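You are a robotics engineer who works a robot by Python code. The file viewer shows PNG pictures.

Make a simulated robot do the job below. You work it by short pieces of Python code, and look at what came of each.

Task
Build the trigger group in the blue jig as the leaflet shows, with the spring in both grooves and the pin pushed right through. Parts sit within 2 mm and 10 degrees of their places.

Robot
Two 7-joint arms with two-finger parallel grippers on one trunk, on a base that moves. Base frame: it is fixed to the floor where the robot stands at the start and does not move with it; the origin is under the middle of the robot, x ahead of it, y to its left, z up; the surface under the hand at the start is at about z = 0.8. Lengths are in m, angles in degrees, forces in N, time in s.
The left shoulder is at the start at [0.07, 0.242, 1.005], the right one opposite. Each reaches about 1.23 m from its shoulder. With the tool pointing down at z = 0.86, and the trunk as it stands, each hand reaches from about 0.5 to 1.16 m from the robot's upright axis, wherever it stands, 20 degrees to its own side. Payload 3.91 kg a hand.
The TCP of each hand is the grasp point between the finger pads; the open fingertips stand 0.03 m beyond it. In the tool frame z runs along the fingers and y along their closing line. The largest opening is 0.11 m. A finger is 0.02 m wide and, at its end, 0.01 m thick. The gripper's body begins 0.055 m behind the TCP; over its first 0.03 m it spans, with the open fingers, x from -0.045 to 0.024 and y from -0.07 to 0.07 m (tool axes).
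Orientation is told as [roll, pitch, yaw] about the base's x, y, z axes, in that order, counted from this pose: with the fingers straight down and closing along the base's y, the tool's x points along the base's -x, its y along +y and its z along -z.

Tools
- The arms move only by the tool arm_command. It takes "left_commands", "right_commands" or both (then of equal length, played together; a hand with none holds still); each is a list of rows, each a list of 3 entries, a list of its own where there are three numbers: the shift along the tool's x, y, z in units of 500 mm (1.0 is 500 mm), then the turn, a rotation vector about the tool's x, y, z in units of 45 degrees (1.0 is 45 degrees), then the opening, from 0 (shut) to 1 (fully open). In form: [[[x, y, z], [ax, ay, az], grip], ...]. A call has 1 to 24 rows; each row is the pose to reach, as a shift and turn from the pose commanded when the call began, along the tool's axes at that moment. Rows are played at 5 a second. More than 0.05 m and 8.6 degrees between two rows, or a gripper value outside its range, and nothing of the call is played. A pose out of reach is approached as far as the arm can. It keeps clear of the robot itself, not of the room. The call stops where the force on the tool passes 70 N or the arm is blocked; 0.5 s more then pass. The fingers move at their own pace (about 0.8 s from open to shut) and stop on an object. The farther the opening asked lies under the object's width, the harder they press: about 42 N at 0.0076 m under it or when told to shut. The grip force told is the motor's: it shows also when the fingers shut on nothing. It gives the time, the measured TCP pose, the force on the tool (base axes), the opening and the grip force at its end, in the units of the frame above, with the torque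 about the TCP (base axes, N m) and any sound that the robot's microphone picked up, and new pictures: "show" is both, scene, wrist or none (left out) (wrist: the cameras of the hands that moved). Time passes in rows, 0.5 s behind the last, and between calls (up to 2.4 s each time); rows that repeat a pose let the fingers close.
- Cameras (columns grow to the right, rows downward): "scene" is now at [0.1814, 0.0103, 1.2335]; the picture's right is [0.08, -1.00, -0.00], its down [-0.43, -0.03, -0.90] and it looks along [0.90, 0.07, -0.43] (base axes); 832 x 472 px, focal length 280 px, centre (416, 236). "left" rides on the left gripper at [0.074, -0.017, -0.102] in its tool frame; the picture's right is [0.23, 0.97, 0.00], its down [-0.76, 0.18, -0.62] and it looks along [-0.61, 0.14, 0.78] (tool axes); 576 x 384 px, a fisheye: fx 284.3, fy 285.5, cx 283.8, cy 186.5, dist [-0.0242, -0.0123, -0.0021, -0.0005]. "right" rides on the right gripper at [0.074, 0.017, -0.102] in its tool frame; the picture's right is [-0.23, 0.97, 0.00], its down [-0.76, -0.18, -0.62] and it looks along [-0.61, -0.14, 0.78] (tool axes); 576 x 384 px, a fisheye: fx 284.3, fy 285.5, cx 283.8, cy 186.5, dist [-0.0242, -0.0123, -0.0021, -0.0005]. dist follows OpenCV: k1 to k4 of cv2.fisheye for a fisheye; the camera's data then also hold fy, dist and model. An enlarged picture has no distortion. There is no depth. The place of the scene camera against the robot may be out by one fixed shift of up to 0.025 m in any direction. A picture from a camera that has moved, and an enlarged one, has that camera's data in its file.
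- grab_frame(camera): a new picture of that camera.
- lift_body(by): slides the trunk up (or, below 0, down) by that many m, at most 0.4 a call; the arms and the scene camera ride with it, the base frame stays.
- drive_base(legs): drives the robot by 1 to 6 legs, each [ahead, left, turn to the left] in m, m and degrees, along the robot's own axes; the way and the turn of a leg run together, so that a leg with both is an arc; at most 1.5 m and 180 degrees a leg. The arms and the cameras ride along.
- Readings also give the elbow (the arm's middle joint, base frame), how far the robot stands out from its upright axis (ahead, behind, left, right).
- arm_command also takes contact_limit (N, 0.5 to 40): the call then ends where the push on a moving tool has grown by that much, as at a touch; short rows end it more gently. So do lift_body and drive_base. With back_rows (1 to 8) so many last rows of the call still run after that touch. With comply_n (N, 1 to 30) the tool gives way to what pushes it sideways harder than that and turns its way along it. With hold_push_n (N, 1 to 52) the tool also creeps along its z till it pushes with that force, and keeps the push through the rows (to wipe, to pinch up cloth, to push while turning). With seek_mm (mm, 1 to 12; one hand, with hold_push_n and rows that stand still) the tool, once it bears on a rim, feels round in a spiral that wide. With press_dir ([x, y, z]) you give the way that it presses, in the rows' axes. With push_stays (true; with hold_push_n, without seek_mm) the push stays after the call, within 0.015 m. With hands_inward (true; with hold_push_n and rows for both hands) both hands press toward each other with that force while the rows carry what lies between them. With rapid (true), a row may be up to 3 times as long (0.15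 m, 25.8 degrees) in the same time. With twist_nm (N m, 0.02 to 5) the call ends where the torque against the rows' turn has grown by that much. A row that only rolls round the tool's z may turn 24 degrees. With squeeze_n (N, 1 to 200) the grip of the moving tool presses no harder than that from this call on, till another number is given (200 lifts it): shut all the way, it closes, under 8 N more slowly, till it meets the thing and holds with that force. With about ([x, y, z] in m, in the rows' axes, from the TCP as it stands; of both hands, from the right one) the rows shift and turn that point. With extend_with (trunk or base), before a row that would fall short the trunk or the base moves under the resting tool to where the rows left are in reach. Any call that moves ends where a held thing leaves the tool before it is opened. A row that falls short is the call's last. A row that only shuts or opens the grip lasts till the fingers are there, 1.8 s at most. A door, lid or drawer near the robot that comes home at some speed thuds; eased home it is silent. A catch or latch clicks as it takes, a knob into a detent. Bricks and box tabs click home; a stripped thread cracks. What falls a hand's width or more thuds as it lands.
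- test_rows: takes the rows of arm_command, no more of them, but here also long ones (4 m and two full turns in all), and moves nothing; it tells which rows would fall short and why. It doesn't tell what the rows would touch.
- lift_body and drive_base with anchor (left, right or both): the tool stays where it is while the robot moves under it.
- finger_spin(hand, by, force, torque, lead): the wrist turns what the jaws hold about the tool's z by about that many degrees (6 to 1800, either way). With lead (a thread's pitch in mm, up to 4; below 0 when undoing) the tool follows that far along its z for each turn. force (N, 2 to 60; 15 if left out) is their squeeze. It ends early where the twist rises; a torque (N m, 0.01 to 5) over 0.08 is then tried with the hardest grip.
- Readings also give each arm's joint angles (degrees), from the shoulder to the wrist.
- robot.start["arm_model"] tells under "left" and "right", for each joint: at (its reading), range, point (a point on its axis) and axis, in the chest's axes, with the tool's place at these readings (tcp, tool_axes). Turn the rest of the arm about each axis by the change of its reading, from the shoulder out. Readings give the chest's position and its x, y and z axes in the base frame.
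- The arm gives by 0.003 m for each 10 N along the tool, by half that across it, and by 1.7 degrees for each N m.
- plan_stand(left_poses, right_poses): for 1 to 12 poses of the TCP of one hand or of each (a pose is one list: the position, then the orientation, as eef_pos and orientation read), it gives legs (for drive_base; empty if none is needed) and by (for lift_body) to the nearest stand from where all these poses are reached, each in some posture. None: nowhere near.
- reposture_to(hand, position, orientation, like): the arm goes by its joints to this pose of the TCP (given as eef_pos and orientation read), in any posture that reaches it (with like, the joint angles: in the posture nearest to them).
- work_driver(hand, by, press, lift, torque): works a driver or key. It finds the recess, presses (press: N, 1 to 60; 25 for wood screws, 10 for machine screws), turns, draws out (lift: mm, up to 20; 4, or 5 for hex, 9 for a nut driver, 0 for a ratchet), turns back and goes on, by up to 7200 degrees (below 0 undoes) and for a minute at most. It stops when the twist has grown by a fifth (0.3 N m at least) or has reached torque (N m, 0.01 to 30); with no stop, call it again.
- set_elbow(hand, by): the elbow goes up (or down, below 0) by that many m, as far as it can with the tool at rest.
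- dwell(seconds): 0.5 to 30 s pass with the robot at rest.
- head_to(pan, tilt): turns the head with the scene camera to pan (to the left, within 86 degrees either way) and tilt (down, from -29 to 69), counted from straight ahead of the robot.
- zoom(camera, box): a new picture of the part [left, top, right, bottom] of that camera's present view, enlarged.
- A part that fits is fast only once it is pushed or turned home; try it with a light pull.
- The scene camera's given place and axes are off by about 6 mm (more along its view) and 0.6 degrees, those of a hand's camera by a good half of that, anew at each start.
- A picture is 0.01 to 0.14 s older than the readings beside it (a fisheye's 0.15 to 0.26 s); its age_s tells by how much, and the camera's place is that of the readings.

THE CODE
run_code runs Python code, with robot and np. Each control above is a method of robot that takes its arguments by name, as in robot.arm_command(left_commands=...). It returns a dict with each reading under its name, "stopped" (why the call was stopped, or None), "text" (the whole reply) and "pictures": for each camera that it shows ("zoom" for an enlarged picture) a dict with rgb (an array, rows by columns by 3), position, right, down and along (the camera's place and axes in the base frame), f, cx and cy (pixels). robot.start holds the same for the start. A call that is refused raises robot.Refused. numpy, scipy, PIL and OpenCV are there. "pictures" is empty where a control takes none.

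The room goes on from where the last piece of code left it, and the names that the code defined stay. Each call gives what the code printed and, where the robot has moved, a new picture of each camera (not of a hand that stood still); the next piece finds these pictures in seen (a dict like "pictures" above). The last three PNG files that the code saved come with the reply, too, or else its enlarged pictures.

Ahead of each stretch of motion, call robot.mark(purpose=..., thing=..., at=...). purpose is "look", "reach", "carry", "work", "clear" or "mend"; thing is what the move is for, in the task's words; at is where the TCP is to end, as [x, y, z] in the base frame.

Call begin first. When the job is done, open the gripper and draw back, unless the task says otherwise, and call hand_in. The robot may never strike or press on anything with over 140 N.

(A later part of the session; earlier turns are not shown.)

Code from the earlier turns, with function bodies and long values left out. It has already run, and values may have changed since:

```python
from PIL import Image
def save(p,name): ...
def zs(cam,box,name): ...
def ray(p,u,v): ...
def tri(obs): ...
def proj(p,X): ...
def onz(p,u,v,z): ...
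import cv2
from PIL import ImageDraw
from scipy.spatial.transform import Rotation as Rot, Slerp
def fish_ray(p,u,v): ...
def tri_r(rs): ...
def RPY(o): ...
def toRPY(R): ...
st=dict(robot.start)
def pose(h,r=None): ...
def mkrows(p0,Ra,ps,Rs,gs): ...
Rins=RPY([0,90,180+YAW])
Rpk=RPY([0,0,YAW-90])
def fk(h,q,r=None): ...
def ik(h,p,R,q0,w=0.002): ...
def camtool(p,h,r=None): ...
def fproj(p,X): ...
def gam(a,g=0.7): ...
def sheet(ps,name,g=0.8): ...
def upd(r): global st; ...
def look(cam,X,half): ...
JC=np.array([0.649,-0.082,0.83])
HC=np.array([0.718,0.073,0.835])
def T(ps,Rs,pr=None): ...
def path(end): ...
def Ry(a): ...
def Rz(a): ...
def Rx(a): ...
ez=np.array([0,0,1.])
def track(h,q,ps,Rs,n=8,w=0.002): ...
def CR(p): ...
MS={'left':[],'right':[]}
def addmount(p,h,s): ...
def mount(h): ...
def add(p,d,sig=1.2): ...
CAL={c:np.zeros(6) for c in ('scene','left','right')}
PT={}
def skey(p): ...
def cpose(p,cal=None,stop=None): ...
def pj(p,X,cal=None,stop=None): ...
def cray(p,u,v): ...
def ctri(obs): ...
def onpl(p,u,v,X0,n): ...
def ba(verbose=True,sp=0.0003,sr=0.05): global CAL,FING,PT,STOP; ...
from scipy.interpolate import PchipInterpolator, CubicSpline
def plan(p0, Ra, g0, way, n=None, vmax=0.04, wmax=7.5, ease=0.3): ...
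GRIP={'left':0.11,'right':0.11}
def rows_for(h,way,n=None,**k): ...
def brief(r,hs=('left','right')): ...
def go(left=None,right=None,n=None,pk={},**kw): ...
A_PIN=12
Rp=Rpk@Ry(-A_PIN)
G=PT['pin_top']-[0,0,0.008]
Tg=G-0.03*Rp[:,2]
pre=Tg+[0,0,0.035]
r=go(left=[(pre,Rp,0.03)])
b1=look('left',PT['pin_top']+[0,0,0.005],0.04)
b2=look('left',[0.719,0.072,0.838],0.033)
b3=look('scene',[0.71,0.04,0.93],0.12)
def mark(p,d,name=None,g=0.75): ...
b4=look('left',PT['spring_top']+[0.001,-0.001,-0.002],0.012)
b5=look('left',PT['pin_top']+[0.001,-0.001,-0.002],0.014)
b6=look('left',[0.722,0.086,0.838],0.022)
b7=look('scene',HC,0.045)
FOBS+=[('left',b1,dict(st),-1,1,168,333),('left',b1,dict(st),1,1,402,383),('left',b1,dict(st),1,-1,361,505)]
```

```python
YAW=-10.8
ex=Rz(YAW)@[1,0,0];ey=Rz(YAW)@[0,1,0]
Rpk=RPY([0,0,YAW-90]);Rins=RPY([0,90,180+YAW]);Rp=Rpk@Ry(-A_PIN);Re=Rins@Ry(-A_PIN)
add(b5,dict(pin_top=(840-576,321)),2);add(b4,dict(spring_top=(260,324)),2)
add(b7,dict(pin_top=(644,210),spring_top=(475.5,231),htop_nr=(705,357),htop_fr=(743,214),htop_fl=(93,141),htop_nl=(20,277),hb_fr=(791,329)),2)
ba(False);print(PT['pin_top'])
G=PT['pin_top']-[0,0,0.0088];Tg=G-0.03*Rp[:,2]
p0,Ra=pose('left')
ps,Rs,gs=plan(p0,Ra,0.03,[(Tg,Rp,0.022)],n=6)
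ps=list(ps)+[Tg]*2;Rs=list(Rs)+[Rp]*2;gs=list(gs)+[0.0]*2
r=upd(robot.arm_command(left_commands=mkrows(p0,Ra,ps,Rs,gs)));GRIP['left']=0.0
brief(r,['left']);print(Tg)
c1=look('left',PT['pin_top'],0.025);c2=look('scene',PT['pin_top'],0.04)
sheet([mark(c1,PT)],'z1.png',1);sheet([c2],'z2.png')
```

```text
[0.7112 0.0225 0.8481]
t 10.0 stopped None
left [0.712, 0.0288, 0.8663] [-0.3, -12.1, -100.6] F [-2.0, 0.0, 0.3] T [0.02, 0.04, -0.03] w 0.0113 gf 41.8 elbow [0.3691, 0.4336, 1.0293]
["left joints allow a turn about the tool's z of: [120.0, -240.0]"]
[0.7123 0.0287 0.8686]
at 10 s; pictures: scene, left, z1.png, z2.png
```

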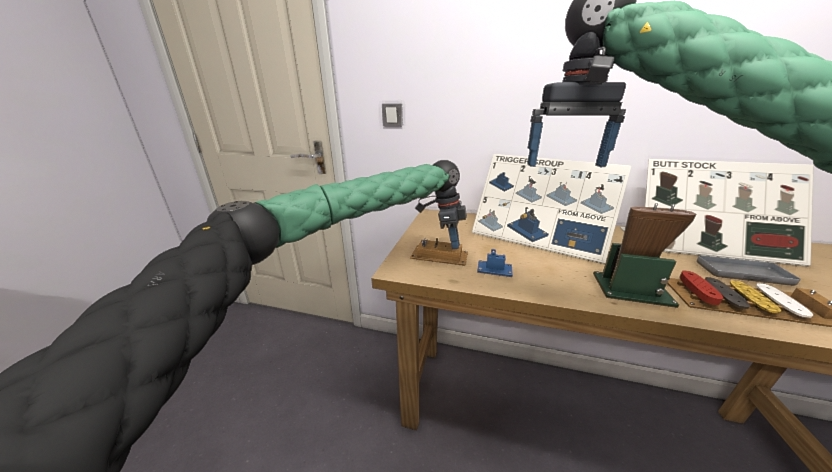

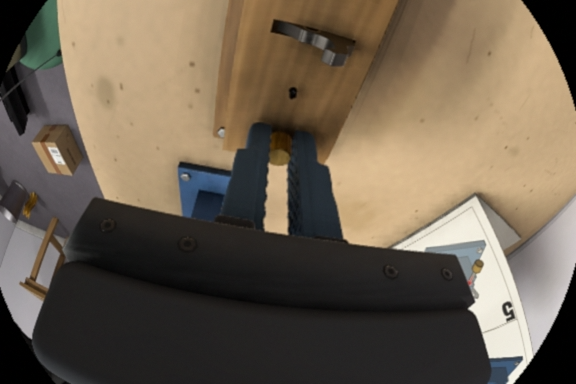

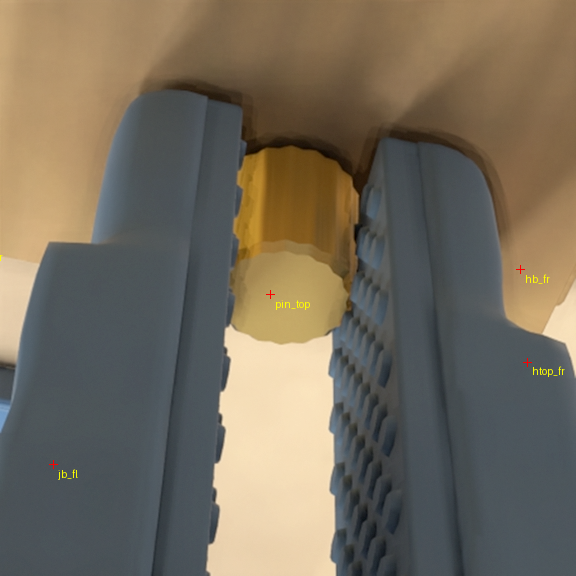

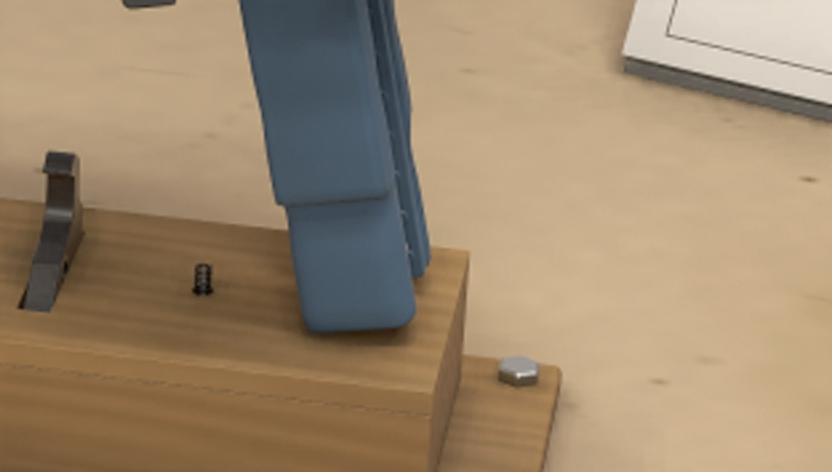

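```python
c3=look('left',PT['spring_top']+[0,-0.01,0],0.05)
print(camtool(c3,'left',st)[0],c3['position'],c1['position'],r['pictures']['left']['position'] if r['pictures'] else None, seen['left']['position'])
c4=look('left',PT['pin_top'],0.025)
sheet([mark(c3,PT),mark(c4,PT)],'z1.png',1)
print(st['robot x, y, heading'],st['chest position'],st['chest axes'],b1['st']['robot x, y, heading'],b1['st']['chest position'],b1['st']['chest axes'])
c5=look('scene',(JC+HC)/2,0.09);sheet([mark(c5,PT)],'z2.png',1)
```

```text
[ 0.0744 -0.0152 -0.1023] [0.7149 0.1241 0.9508] [0.7149 0.1241 0.9508] None [0.7149 0.1241 0.9508]
[-0.2287, 0.0783, 0.3] [-0.2173, 0.0794, 0.998] [[0.9999, 0.0023, -0.011], [-0.0023, 1.0, 0.0021], [0.011, -0.002, 0.9999]] [-0.2287, 0.0783, 0.3] [-0.2188, 0.0796, 1.0022] [[0.9999, 0.0023, -0.0111], [-0.0023, 1.0, 0.002], [0.0111, -0.002, 0.9999]]
at 10 s; pictures: z1.png, z2.png
```

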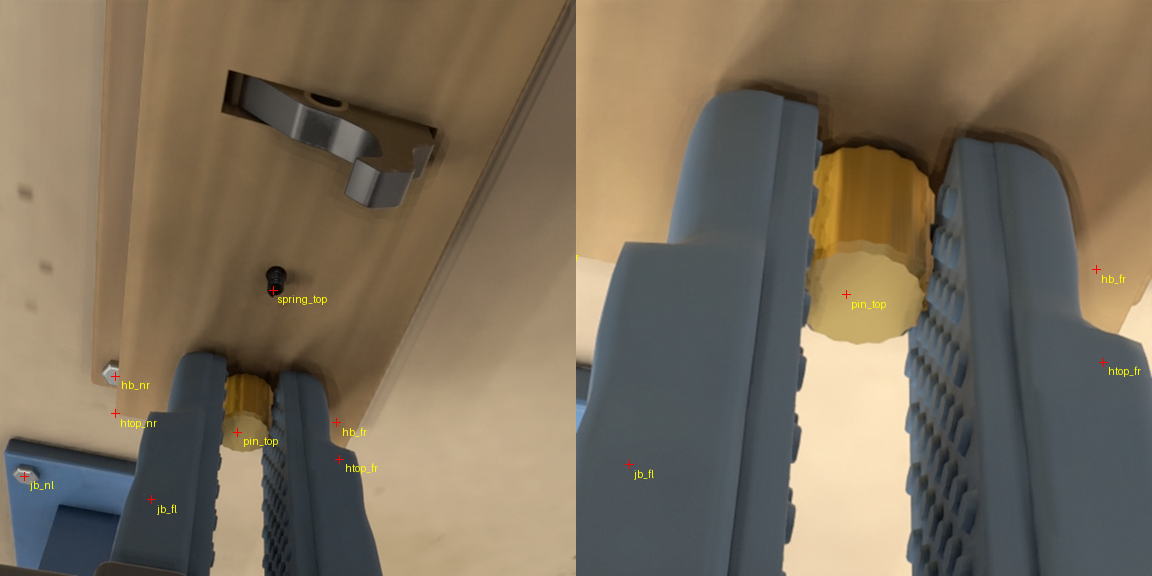

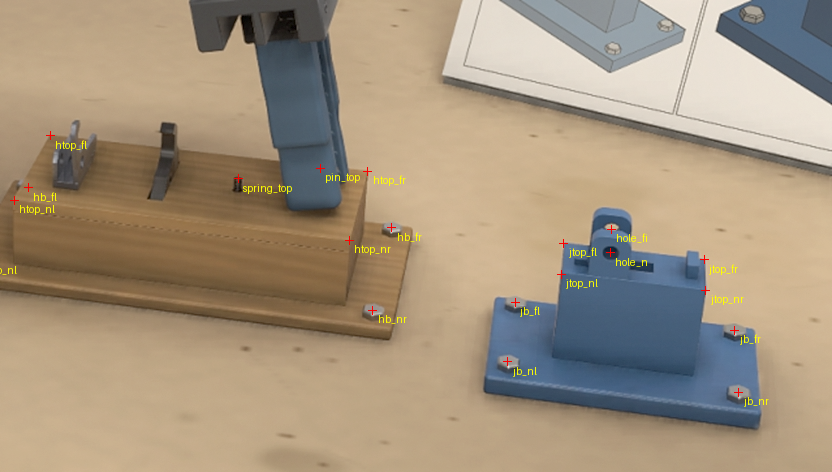

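```python
def toolpose_from_cam(p):
    t,R=mount(p['cam']);Rt=CR(p)@R.T;return p['position']-Rt@t,Rt
def tool_pj(p,X):
    h=p['cam'];t,R=mount(h);c=CAL[h]
    y=(np.asarray(X)-(t+R@c[:3]))@(R@Rot.from_rotvec(c[3:]).as_matrix())
    return np.stack([p['cx']+p['f']*y[...,0]/y[...,2],p['cy']+p['f']*y[...,1]/y[...,2]],-1)
def tool_ray(p,u,v):
    h=p['cam'];t,R=mount(h);c=CAL[h]
    d=R@Rot.from_rotvec(c[3:]).as_matrix()@np.array([(u-p['cx'])/p['f'],(v-p['cy'])/p['f'],1]);return t+R@c[:3],d/np.linalg.norm(d)
def tool_onpl(p,u,v,X0,n):
    C,d=tool_ray(p,u,v);n=np.asarray(n,float);return C+d*((np.asarray(X0)-C)@n)/(d@n)
print(tool_onpl(c1,242,104,[0,0,0.03],[0,0,1]),tool_onpl(c1,384,137,[0,0,0.03],[0,0,1]))
t,R=toolpose_from_cam(c1);print(t,toRPY(R),st['left_eef_pos'],st['left_orientation'])
t,R=toolpose_from_cam(b1);print(t,toRPY(R),b1['st']['left_eef_pos'],b1['st']['left_orientation'])
print(onpl(c1,292,294,PT['pin_top'],ez),PT['pin_top'],onpl(c3,276.5,288,PT['spring_top'],ez),PT['spring_top'])
print(robot.test_rows(left_commands=[[[0,0,0],[0,0,0],0]]).keys())
r=upd(robot.dwell(seconds=0.5));brief(r)
c6=look('left',PT['pin_top'],0.025);t,R=toolpose_from_cam(c6);print(t,toRPY(R))
```

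```text
[ 0.0099 -0.0066  0.03  ] [0.0097 0.0066 0.03  ]
[0.7136 0.029  0.8667] [  -0.3454  -12.1278 -100.717 ] [0.712, 0.0288, 0.8663] [-0.3, -12.1, -100.6]
[0.712  0.0291 0.9052] [   0.0483  -11.8281 -100.6085] [0.7117, 0.0292, 0.9054] [0.0, -11.8, -100.6]
[0.7131 0.0228 0.8481] [0.7112 0.0225 0.8481] [0.7177 0.0544 0.8394] [0.7171 0.0538 0.8394]
dict_keys(['stopped', 'text', 'every row is in reach', 'pictures'])
t 10.5 stopped None
left [0.712, 0.0288, 0.8663] [-0.3, -12.1, -100.6] F [-2.2, 0.1, -0.5] T [0.04, 0.06, -0.03] w 0.0113 gf 42.4 elbow [0.3691, 0.4336, 1.0293]
right [0.4761, -0.1448, 1.1609] [0.0, 0.1, 0.0] F [0.1, -0.6, -1.0] T [0.01, 0.0, 0.03] w 0.1099 gf 0.1 elbow [0.2272, -0.5196, 1.1315]
[0.7137 0.0291 0.8667] [  -0.3523  -12.1292 -100.7159]
at 11 s; pictures: scene, 106_zoom.png
```

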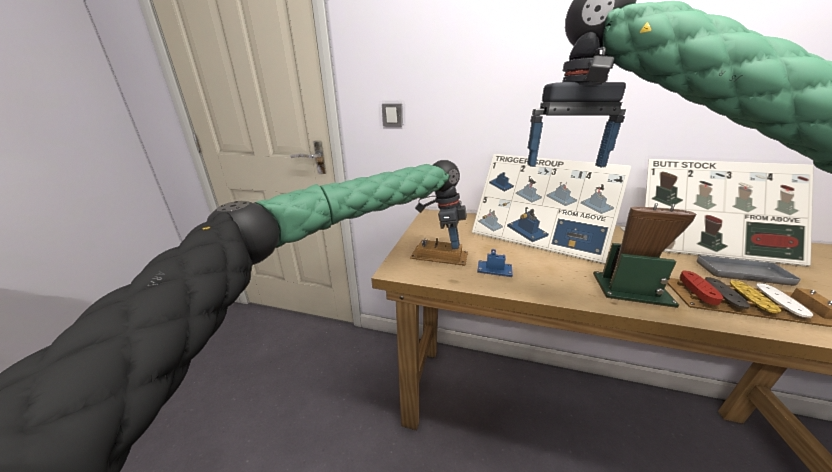

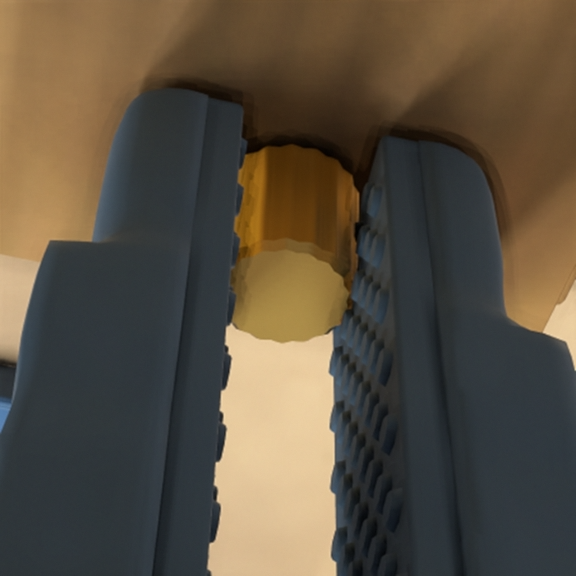

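```python
MS['left']=MS['left'][:2]
def cpose_tool(h):
    p=robot.grab_frame(camera=h)['pictures'][h];p['cam']=h;return toolpose_from_cam(p)
HN=PT['hole_n'].copy()
Gs=HN-ex*0.055
Ts=Gs-0.03*Re[:,2]
p0,Ra=cpose_tool('left');print(p0,Ts)
up=p0+[-0.001,0,0.055]
s2=Slerp([0,1],Rot.from_matrix([Ra,Re]))
def way_pin(Re):
    s2=Slerp([0,1],Rot.from_matrix([Ra,Re]))
    return [(up,Ra,0),(np.array([0.63,0.0,0.925]),s2(0.5).as_matrix(),0),(Gs-0.03*Re[:,2]-ex*0.005+[0,0,0.008],Re,0)]
for roll in (0,-8,-15,-20):
    w=way_pin(Rins@Rz(roll)@Ry(-A_PIN))
    ps,Rs,gs=plan(p0,Ra,0,w,n=24)
    print(roll,robot.test_rows(left_commands=mkrows(p0,Ra,ps,Rs,gs))['text'])
print(st['left_joint angles'])
```

```text
[0.7137 0.0291 0.8667] [ 0.5572 -0.0601  0.8596]
0 every row is in reach
-8 every row is in reach
-15 every row is in reach
-20 every row is in reach
[93.2, 15.7, -88.0, 67.1, 100.7, -85.6, -49.3]
at 11 s; pictures: scene
```

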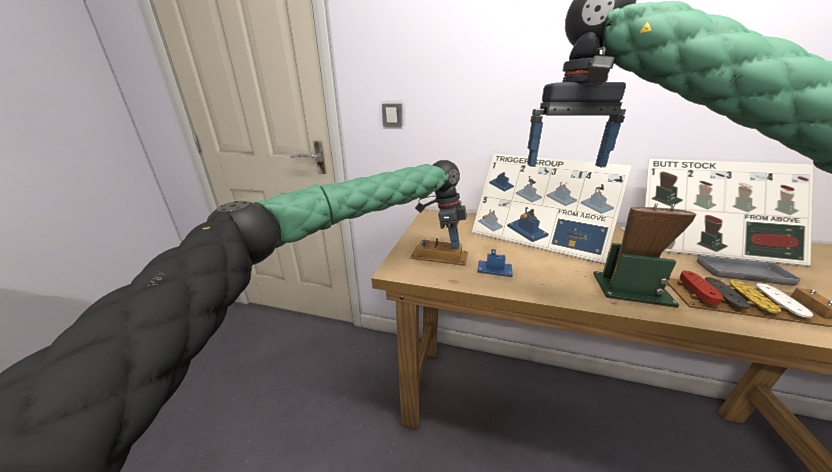

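```python
def rows_for(h,way,n=None,**k):
    p0,Ra=cpose_tool(h);ps,Rs,gs=plan(p0,Ra,GRIP[h],way,n,**k);return mkrows(p0,Ra,ps,Rs,gs)
robot.mark(purpose='carry',thing='pin',at=list(map(float,Ts)))
r=go(left=[(p0+[-0.001,0,0.042],Ra,0)],n=5)
p1,Rb=cpose_tool('left');print(p1,toRPY(Rb))
s2=Slerp([0,1],Rot.from_matrix([Rb,Re]))
w=[(np.array([0.645,0.005,0.93]),s2(0.42).as_matrix(),0),(Ts+[0,0,0.002],Re,0)]
ps,Rs,gs=plan(p1,Rb,0,w,n=22)
dpin=Rp.T@np.array([0,0,-1.])
for p,R in list(zip(ps,Rs))[::2]: print(p+R@(np.array([0,0,0.03])+dpin*0.029))
t=robot.test_rows(left_commands=mkrows(p1,Rb,ps,Rs,gs));print(t['text'])
if r['stopped'] is None and t['every row is in reach'] and abs(r['left_gripper_width']-0.0113)<0.001:
    r=go(left=w,n=22)
    print(r['left_joint angles']);p1,Rb=cpose_tool('left');print(p1,toRPY(Rb),Ts,toRPY(Re))
```

```text
t 11.9 stopped None
left [0.7114, 0.0298, 0.9086] [-0.2, -12.1, -100.6] F [0.3, 0.2, 0.3] T [-0.01, 0.01, 0.0] w 0.0113 gf 42.3 elbow [0.368, 0.4365, 1.0478]
["left joints allow a turn about the tool's z of: [120.0, -230.0]"]
[0.7108 0.0303 0.9084] [  -0.2602  -12.0255 -100.5954]
[0.7086 0.0243 0.8513]
[0.7051 0.0249 0.8557]
[0.6986 0.0248 0.8636]
[0.69   0.0221 0.8724]
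[0.6811 0.016  0.8798]
[0.6716 0.0066 0.8854]
[ 0.6608 -0.0069  0.886 ]
[ 0.6482 -0.0242  0.8815]
[ 0.634  -0.0442  0.8722]
[ 0.6223 -0.0605  0.8625]
[ 0.6161 -0.0689  0.8569]
every row is in reach
at 12 s; pictures: scene, left
```

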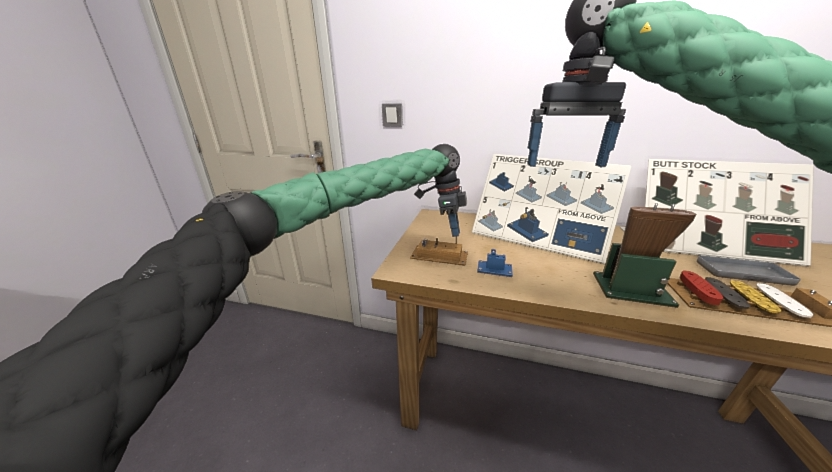

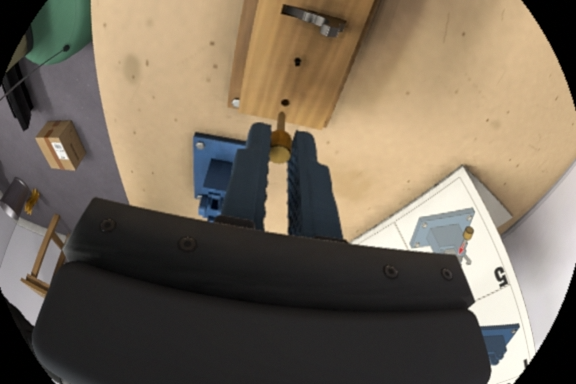

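```python
print(t)
tipw=p1+Rb@(np.array([0,0,0.03])+dpin*0.015)
d1=look('left',tipw,0.022);d2=look('scene',tipw,0.03);d3=look('right',tipw,0.035);d4=look('left',PT['spring_top']+[0,-0.01,0],0.05)
addmount(d1,'left',st);print(MS['left'][-1][0])
sheet([d1,d3],'z1.png');sheet([d2],'z2.png');sheet([mark(d4,PT)],'z3.png',1)
TP_d=(p1.copy(),Rb.copy())
```

```text
{'stopped': None, 'text': 'every row is in reach', 'every row is in reach': '', 'pictures': {}}
[ 0.0741 -0.0176 -0.1018]
at 12 s; pictures: z1.png, z2.png, z3.png
```

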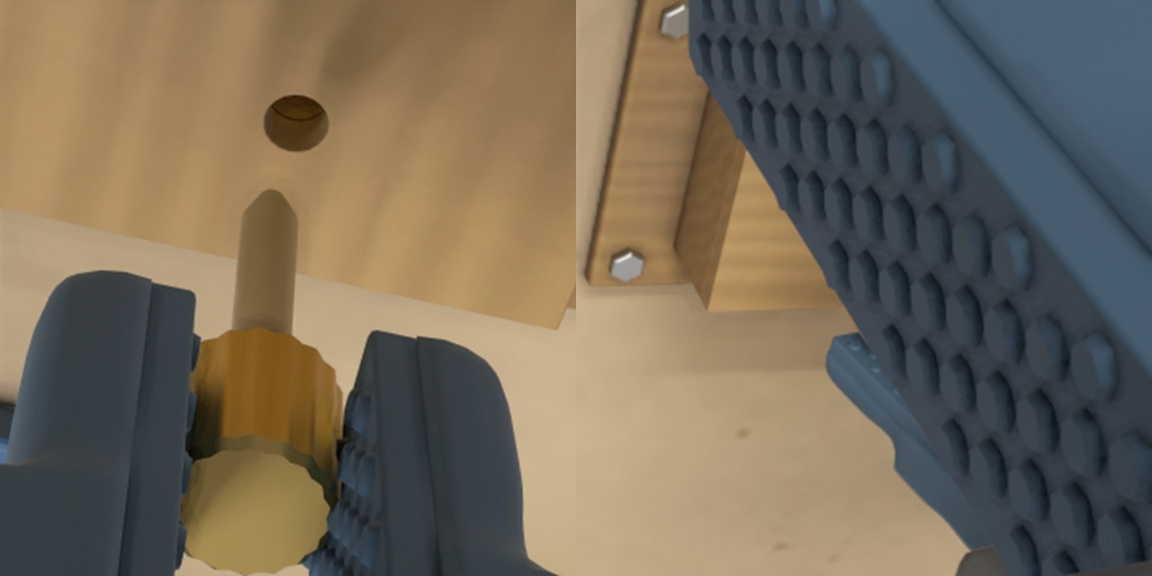

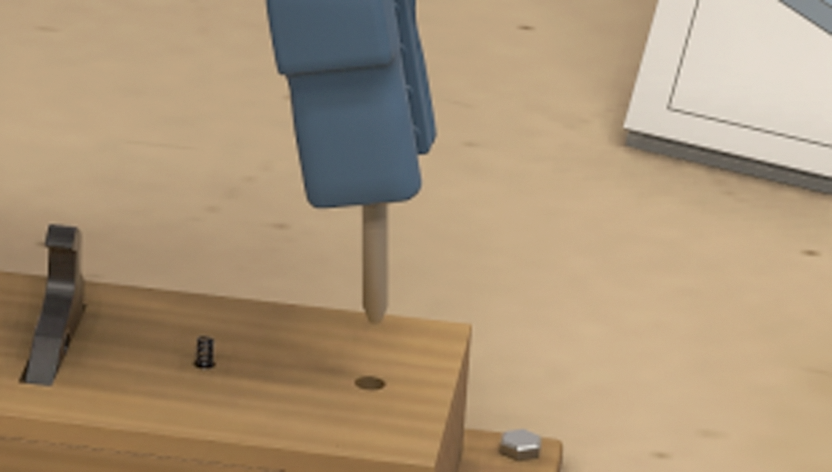

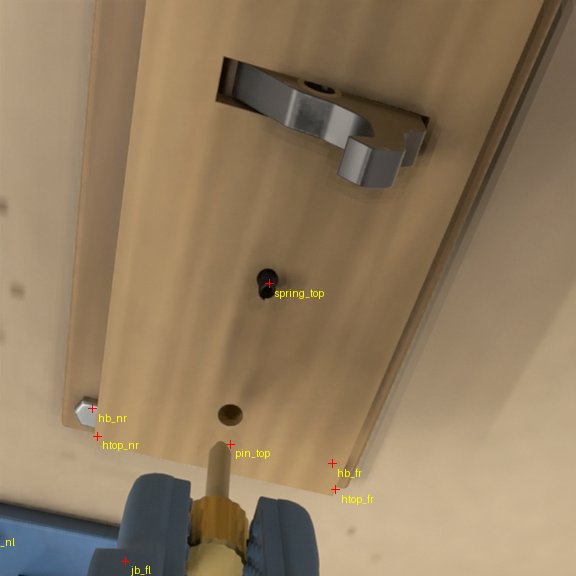

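```python
robot.mark(purpose='carry',thing='pin',at=list(map(float,Ts)))
r=go(left=w,n=22)
print(r['left_joint angles']);p1,Rb=cpose_tool('left');print(p1,toRPY(Rb),Ts,toRPY(Re))
e1=look('left',[0.649,-0.085,0.835],0.055);e2=look('left',[0.645,-0.083,0.85],0.03)
sheet([mark(e1,PT),e2],'z1.png',1)
```

```text
t 16.8 stopped None
left [0.5583, -0.0623, 0.8612] [0.7, 78.2, 169.7] F [-0.1, -0.3, -0.4] T [-0.02, 0.01, -0.04] w 0.0113 gf 41.9 elbow [0.3536, 0.4102, 1.1585]
["left joints allow a turn about the tool's z of: [140.0, -280.0]"]
[109.5, 12.4, -120.6, 113.1, 14.7, -77.3, -60.4]
[ 0.5597 -0.0618  0.8622] [  0.6255  78.2945 169.586 ] [ 0.5572 -0.0601  0.8596] [  0.   78.  169.2]
at 17 s; pictures: scene, left, z1.png
```

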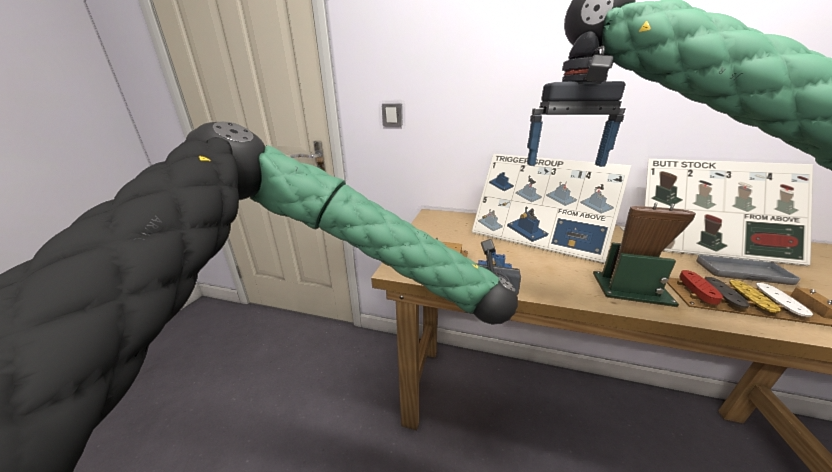

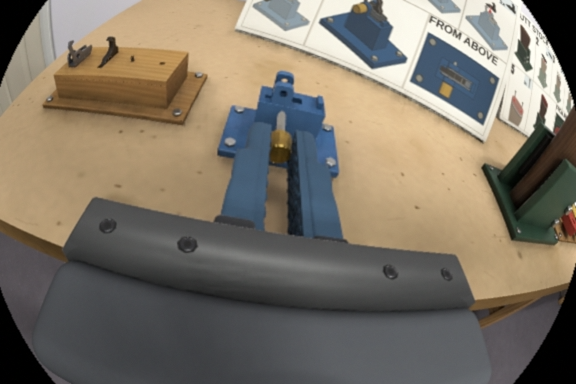

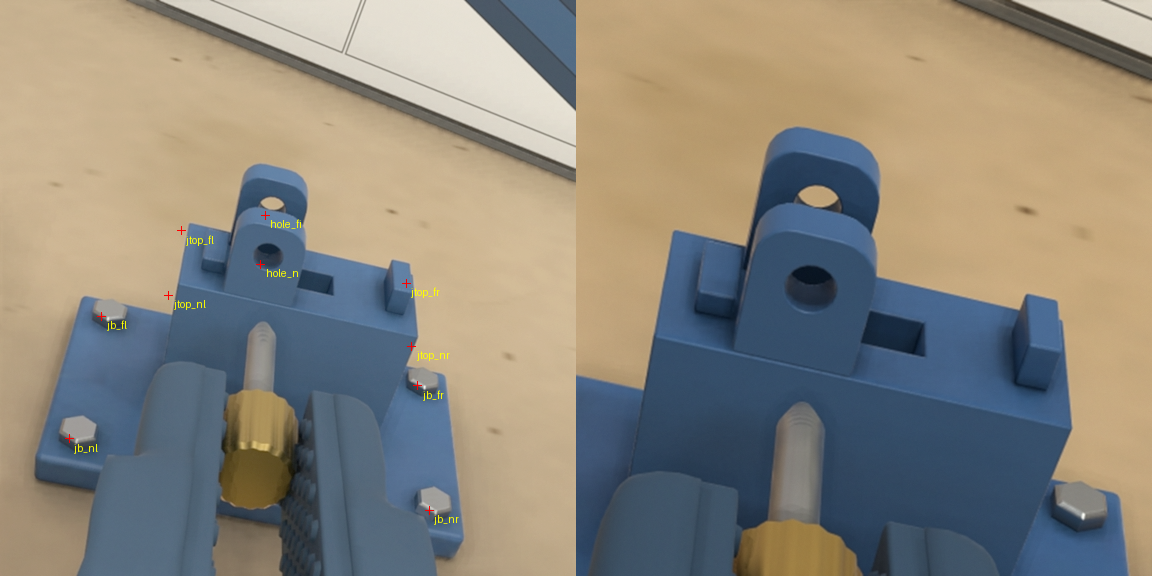

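```python
addmount(e1,'left',st)
add(e1,dict(jb_fl=(110,309),jb_nl=(77,429),jb_fr=(423,378),jb_nr=(434,501)))
add(e2,dict(jtop_fl=(97,231),jtop_nl=(81,337),jtop_nr=(495,429),jtop_fr=(486,321),hole_n=(235,288),jb_fr=(504,503)),1.5)
add(d4,dict(spring_top=(266,290),htop_nr=(95,441),htop_fr=(335,495),pinhole=(230,415)))
add(d1,dict(pinhole=(296.5,123),htop_fr=(557,329)),2);add(d2,dict(pinhole=(370,383),htop_fr=(471,325),spring_top=(204.5,340),hb_fr=(520,440)),2)
add(c3,dict(spring_top=(276.5,288),jb_nl=(26,474),hb_nr=(114,373)),2)
e3=look('left',HC+[0,0,-0.01],0.085);e4=look('left',[0.726,0.105,0.845],0.032)
sheet([mark(e3,PT),e4],'z1.png',1)
ba(sp=0.0006,sr=0.08)
for k in PT: print(k,PT[k])
```

```text
rms 0.5103608197826482 finger [ 9.744   0.8314 29.7434]
scene [  1.27  -0.23 -13.83] [0.24 0.38 0.24]
left [ 2.22  1.37 -1.07] [ 0.15 -0.07 -0.07]
right [0.55 2.17 0.69] [-0.42 -0.11  0.28]
stops mm [0.42 0.05 0.68 0.7  0.15 1.32 0.96 0.33 0.14 0.18 0.04 0.24] deg [0.03 0.01 0.04 0.05 0.04 0.05 0.05 0.09 0.01 0.04 0.02 0.01]
hb_nl [0.7019 0.1531 0.808 ]
hb_nr [0.6729 0.0019 0.8082]
hb_fr [ 0.7398 -0.011   0.8086]
hb_fl [0.7699 0.1397 0.8062]
pin_top [0.7115 0.0219 0.8488]
spring_top [0.7174 0.0533 0.8402]
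htop_nl [0.7039 0.141  0.8346]
htop_nr [0.6794 0.0119 0.8348]
htop_fr [0.7382 0.0005 0.8349]
htop_fl [0.7629 0.1302 0.8345]
jb_nl [ 0.6359 -0.0438  0.8103]
jb_nr [ 0.6207 -0.1228  0.8103]
jb_fl [ 0.6793 -0.0524  0.8103]
jb_fr [ 0.6643 -0.1311  0.81  ]
jtop_nl [ 0.6437 -0.0611  0.8432]
jtop_nr [ 0.6344 -0.1099  0.8437]
jtop_fl [ 0.6656 -0.0651  0.8439]
jtop_fr [ 0.6565 -0.114   0.8438]
hole_n [ 0.6403 -0.0765  0.8542]
hole_fi [ 0.657  -0.0797  0.8549]
pinhole [0.7115 0.0217 0.8351]
at 17 s; pictures: z1.png
```

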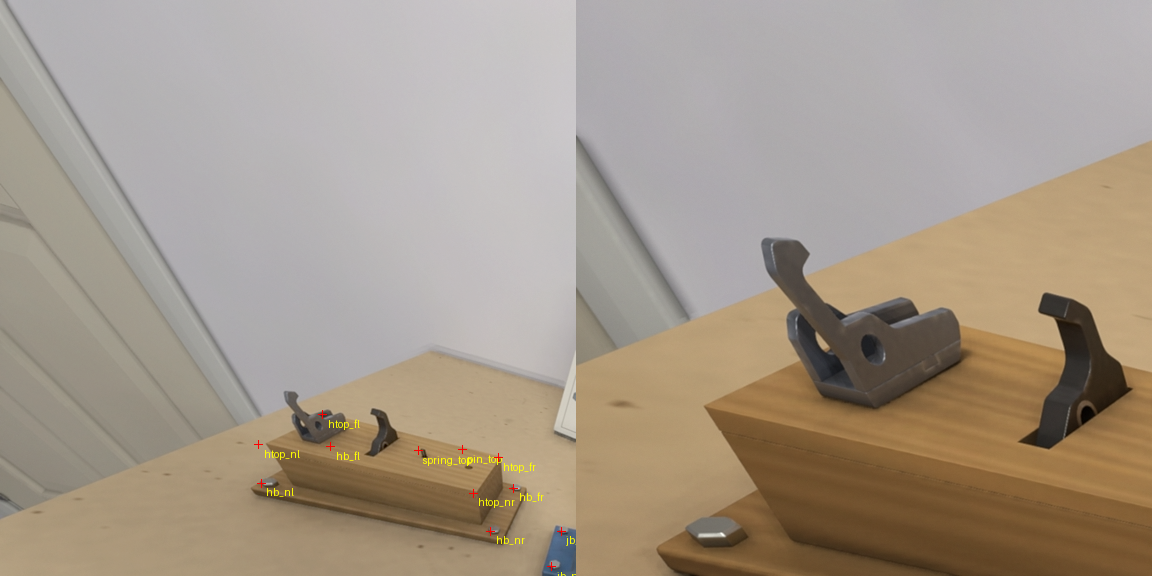

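```python
add(e4,dict(htop_nl=(704-576,406),hb_nl=(713-576,528)),2)
e5=look('left',[0.715,0.03,0.83],0.04)
def rect(p,O,U,V,ur,vr,S=16,g=0.65,grid=5,pjf=None,lines=True):
    us=np.arange(ur[0]*S,ur[1]*S)/S;vs=np.arange(vr[1]*S,vr[0]*S,-1)/S
    X=np.asarray(O)+us[None,:,None]*1e-3*np.asarray(U)+vs[:,None,None]*1e-3*np.asarray(V)
    m=(pjf or pj)(p,X).astype('float32')
    im=cv2.remap(gam(p['rgb'],g),m[...,0],m[...,1],cv2.INTER_CUBIC)
    I=Image.fromarray(im);d=ImageDraw.Draw(I)
    for u in range(int(np.ceil(ur[0]/grid))*grid,int(ur[1])+1,grid):
        d.text(((u-ur[0])*S+2,2),str(u),fill='yellow')
        for v in range(int(np.ceil(vr[0]/grid))*grid,int(vr[1])+1,grid):
            x,y=(u-ur[0])*S,(vr[1]-v)*S;d.line([(x-3,y),(x+3,y)],fill='red');d.line([(x,y-3),(x,y+3)],fill='red')
    for v in range(int(np.ceil(vr[0]/grid))*grid,int(vr[1])+1,grid): d.text((2,(vr[1]-v)*S+2),str(v),fill='yellow')
    return np.array(I)
sheet([mark(e5,PT)],'z1.png',1)
ba(False,sp=0.0006,sr=0.08)
HO=PT['pinhole'].copy()
def hl(X): X=np.asarray(X)-HO;return np.array([X@ex,X@ey,X[2]])*1000
for k in PT:
    if k[0] in 'hsp': print(k,hl(PT[k]))
print('trig front-bottom-right',hl(onpl(e4,876-576,407,HO,ez)),'front-bottom-left',hl(onpl(e4,823-576,396,HO,ez)))
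print('slot',[hl(onpl(b6,u,v,HO,ez)) for u,v in [(62,107),(46,206),(509,239)]])
sheet([rect(e4,HO+ey*0.091,ex,ez,(-26,26),(-3,30)),],'z2.png',1)
sheet([rect(e4,HO+ey*0.0615,ex,ez,(-26,26),(-3,30)),],'z3.png',1)
```

```text
hb_nl [-33.8766 127.18   -27.4073]
hb_nr [-34.1565 -26.7351 -26.8252]
hb_fr [ 33.9048 -26.8166 -26.5144]
hb_fl [ 35.391  126.8103 -29.025 ]
pin_top [-0.0069  0.2365 13.7482]
spring_top [-0.0682 32.1883  5.0227]
htop_nl [-29.7696 115.774   -0.6576]
htop_nr [-29.7304 -15.6556  -0.3051]
htop_fr [ 30.2439 -15.805   -0.1856]
htop_fl [ 30.2578 116.1577  -0.7712]
hole_n [ -51.5682 -109.7809   19.2794]
hole_fi [ -34.6098 -109.8049   19.9181]
pinhole [0. 0. 0.]
trig front-bottom-right [-16.5234  92.5869   0.    ] front-bottom-left [-17.0637 102.3533   0.    ]
slot [array([-16.6743,  65.3894,   0.    ]), array([-16.5171,  58.9232,   0.    ]), array([19.4735, 65.4828,  0.    ])]
at 17 s; pictures: z1.png, z2.png, z3.png
```

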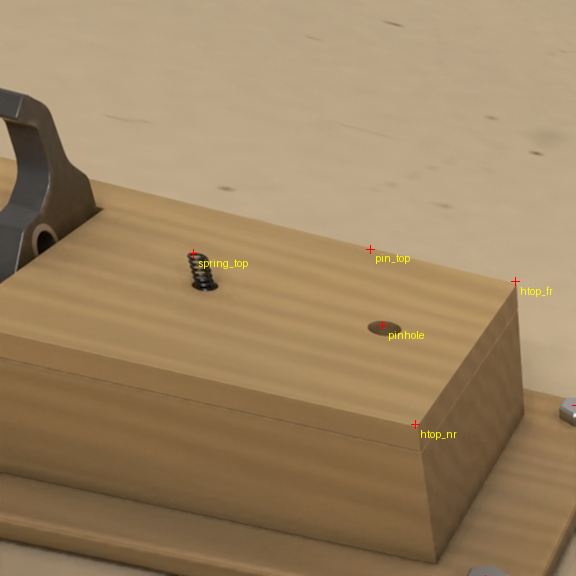

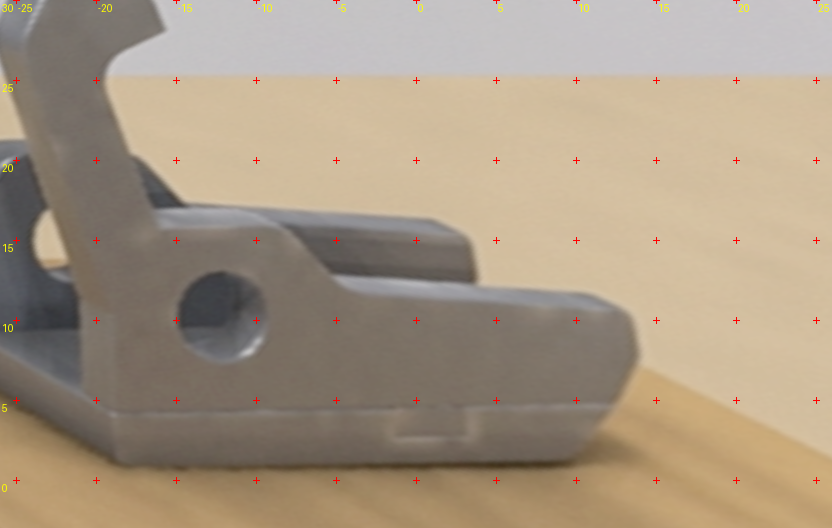

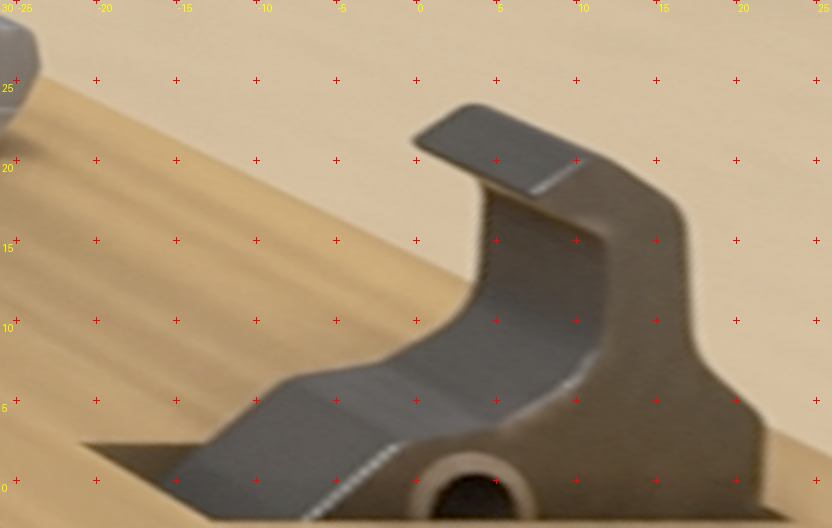

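```python
add(e5,dict(pinhole=(384,328),htop_fr=(517,284),htop_nr=(419,427),spring_top=(197,257)),2)
ba(False,sp=0.0006,sr=0.08)
JO=(PT['jtop_nl']+PT['jtop_nr']+PT['jtop_fl']+PT['jtop_fr'])/4
JO=JO+ey*((PT['hole_n']-JO)@ey)
def jl(X): X=np.asarray(X)-JO;return np.array([X@ex,X@ey,X[2]])*1000
for k in PT:
    if k[0]=='j' or k.startswith('hole'): print(k,jl(PT[k]))
sheet([rect(e2,JO-ex*0.0112,-ey,ez,(-20,38),(-5,25))],'z1.png',1)
sheet([rect(e2,JO,-ey,ex,(-20,38),(-14,14))],'z2.png',1)
f1=zs('left',[325,0,420,70],'z3.png')
```

```text
jb_nl [-22.1076  31.251  -33.4206]
jb_nr [-22.224  -49.2167 -33.372 ]
jb_fl [ 22.1278  30.9722 -33.3758]
jb_fr [ 22.1544 -49.1889 -33.6749]
jtop_nl [-11.1729  15.7984  -0.4484]
jtop_nr [-11.1694 -33.9458   0.0275]
jtop_fl [11.0531 15.8942  0.2187]
jtop_fr [ 11.2892 -33.8608   0.2022]
hole_n [-11.6361   0.      10.568 ]
hole_fi [ 5.3244 -0.0302 11.1959]
4.13 times; it has an f, cx and cy of its own
at 17 s; pictures: z1.png, z2.png, z3.png
```

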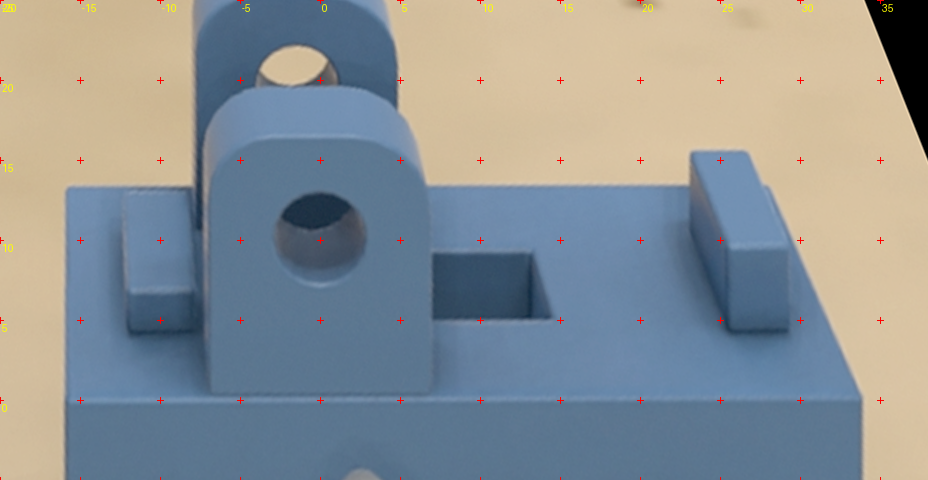

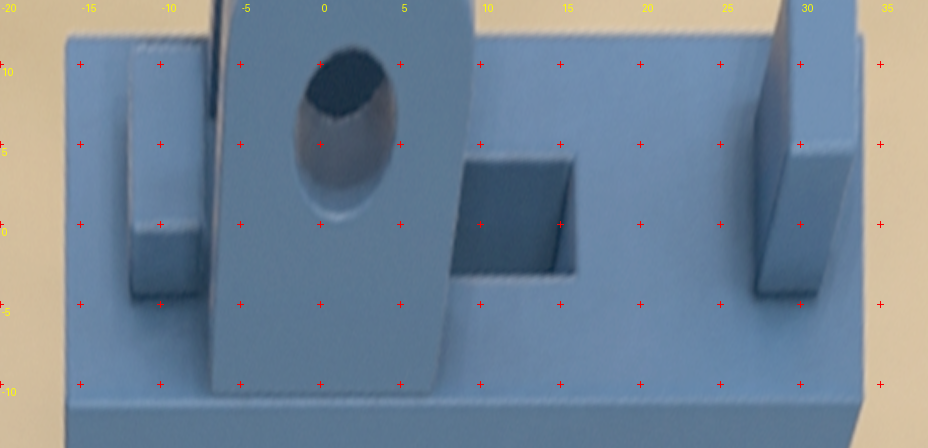

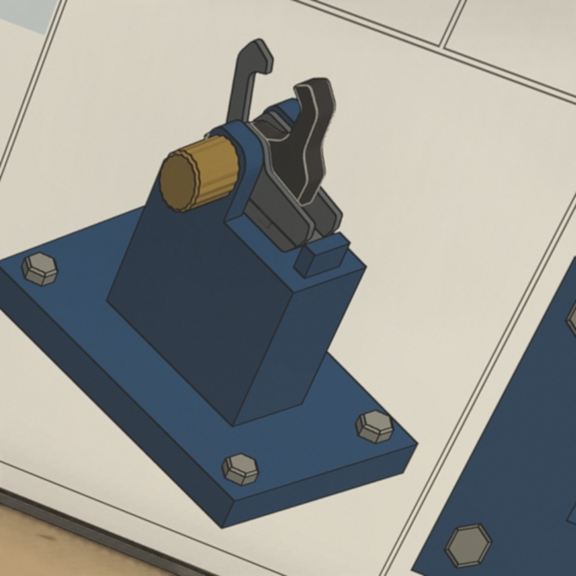

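```python
HO=PT['pinhole'].copy()
def HW(x,y,z): return HO+(ex*x+ey*y+ez*z)*1e-3
def JW(x,s,z): return JO+(ex*x-ey*s+ez*z)*1e-3
Rh=RPY([0,0,YAW]);Rj=RPY([0,0,YAW-90])
pre=HW(9,97.4,30+32)
p0,Ra=cpose_tool('right')
w=[(p0+(pre-p0)*0.6+[0,0,0.03],RPY([0,0,YAW*0.6]),0.055),(pre,Rh,0.024)]
print(robot.test_rows(right_commands=rows_for('right',w))['text'])
robot.mark(purpose='reach',thing='trigger',at=list(map(float,HW(9,97.4,36.5))))
r=go(right=w)
p1,Rb=cpose_tool('right');print(p1,toRPY(Rb),pre, r['left_eef_pos'])
g1=look('right',HW(0,97,10),0.028);g2=look('left',HW(0,97,15),0.032);g3=look('right',HW(0,75,0),0.065)
addmount(g1,'right',st)
sheet([g1,g2],'z1.png',0.7);sheet([mark(g3,PT)],'z2.png',1)
```

```text
every row is in reach
t 21.3 stopped None
right [0.7389, 0.118, 0.9005] [0.0, 0.0, -10.8] F [-0.7, -0.5, -0.4] T [-0.01, -0.04, 0.02] w 0.024 gf 0.1 elbow [0.3688, -0.2371, 1.0893]
["right joints allow a turn about the tool's z of: [300.0, -50.0]"]
[0.7397 0.1176 0.9013] [ -0.0186  -0.0169 -10.8839] [0.7386 0.1155 0.8969] [0.5577, -0.0602, 0.8608]
at 21 s; pictures: scene, right, z1.png, z2.png
```

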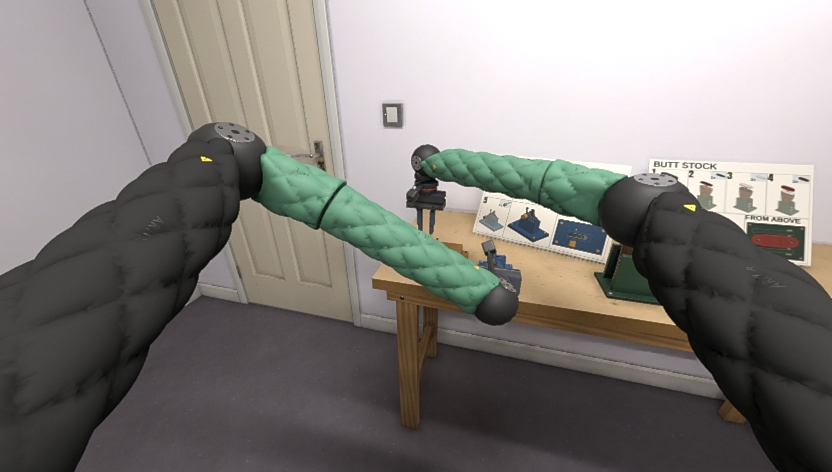

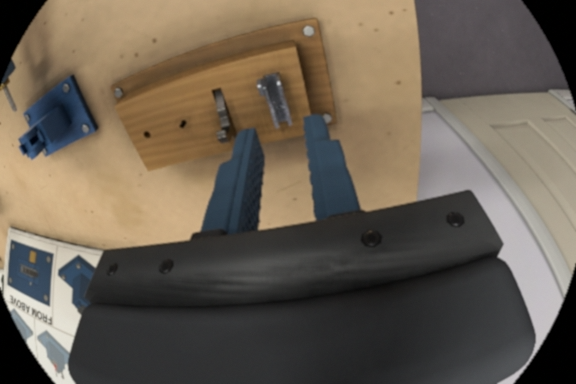

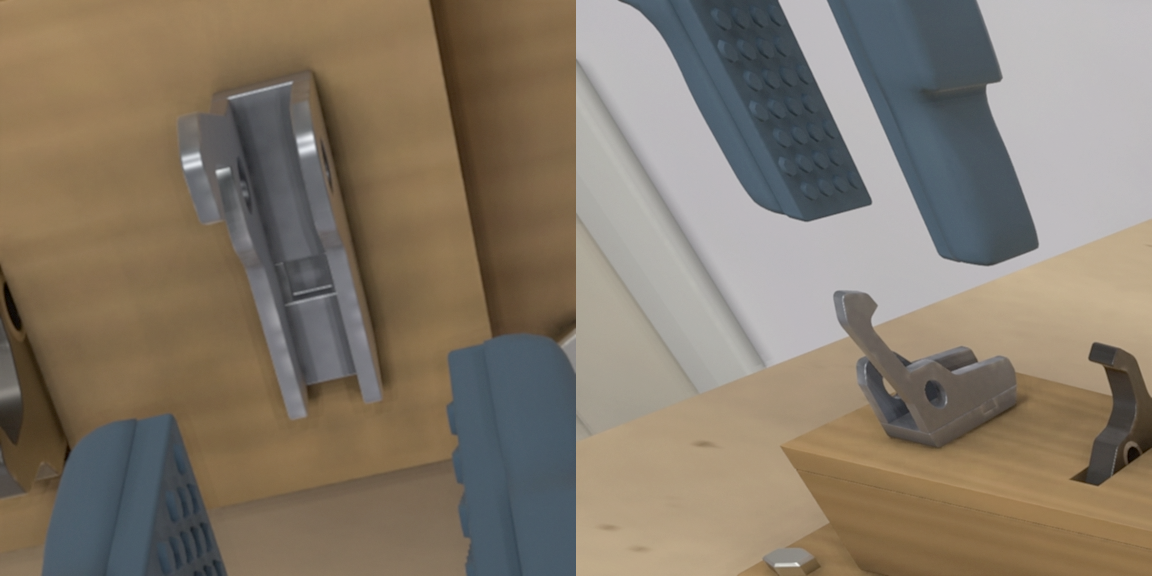

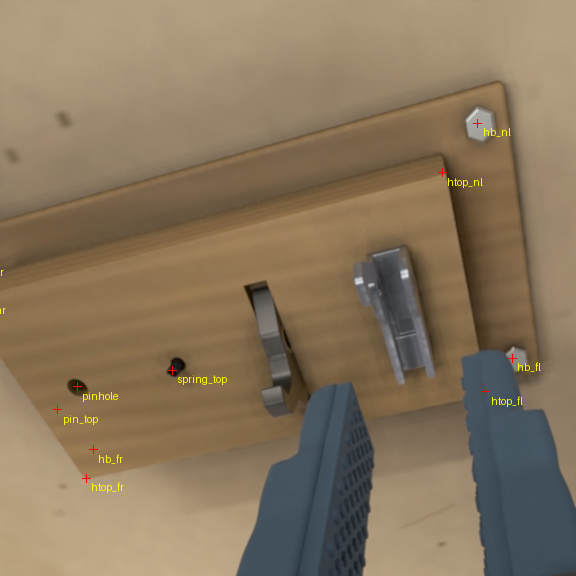

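```python
add(g3,dict(hb_nl=(479.5,123.5),htop_nl=(445,172),pinhole=(77,387),htop_fr=(86,478),spring_top=(173.5,369),hb_fl=(515,359)))
add(g1,dict(tr_ffl=(293,82),tr_ffr=(229,97)),2)
add(g2,dict(htop_nl=(781-576,447),hb_nl=(788-576,559)),2)
FOBS+=[('right',g1,dict(st),-1,1,173,413),('right',g1,dict(st),1,1,448,352)]
g4=look('right',JW(0,9,-15),0.05);g5=look('left',[0.645,-0.083,0.85],0.03);g6=look('left',[0.649,-0.085,0.835],0.055)
sheet([mark(g4,PT),mark(g6,PT)],'z3.png',1)
ba(True,sp=0.0006,sr=0.08);HO=PT['pinhole'].copy()
for k in PT:
    if k[0] in 'hsp': print(k,hl(PT[k]))
sheet([rect(g1,HW(0,0,3.4),ey,-ex,(85,110),(-24,24)),rect(g1,HW(0,0,10.5),ey,-ex,(85,110),(-24,24))],'z1.png',1)
sheet([rect(g2,HW(0,92.3,0),ex,ez,(-26,26),(-3,36)),],'z2.png',1)
```

```text
rms 0.5067851580829796 finger [ 9.7348  0.7985 29.7345]
scene [  0.88  -0.2  -13.54] [0.21 0.4  0.19]
left [ 2.24  1.45 -1.  ] [ 0.19 -0.08 -0.06]
right [0.54 1.41 0.82] [-0.47 -0.1   0.26]
stops mm [0.33 0.06 0.59 0.47 0.73 0.15 1.73 0.24 1.02 0.28 0.14 0.22 0.07 0.26] deg [0.03 0.01 0.04 0.02 0.06 0.04 0.07 0.02 0.05 0.09 0.01 0.05 0.02 0.01]
hb_nl [-33.8383 127.1999 -27.2929]
hb_nr [-34.1099 -26.7177 -26.84  ]
hb_fr [ 33.915  -26.7964 -26.5431]
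hb_fl [ 35.5466 127.0626 -28.7194]
pin_top [-0.0026  0.2501 13.7323]
spring_top [-0.0707 32.153   4.92  ]
htop_nl [-29.7937 115.8667  -0.6869]
htop_nr [-29.6929 -15.7366  -0.4288]
htop_fr [ 30.2464 -15.8046  -0.2308]
htop_fl [ 30.2211 116.183   -0.8034]
hole_n [ -51.5104 -109.7339   19.2997]
hole_fi [ -34.5503 -109.7622   19.9196]
pinhole [0. 0. 0.]
at 21 s; pictures: z3.png, z1.png, z2.png
```

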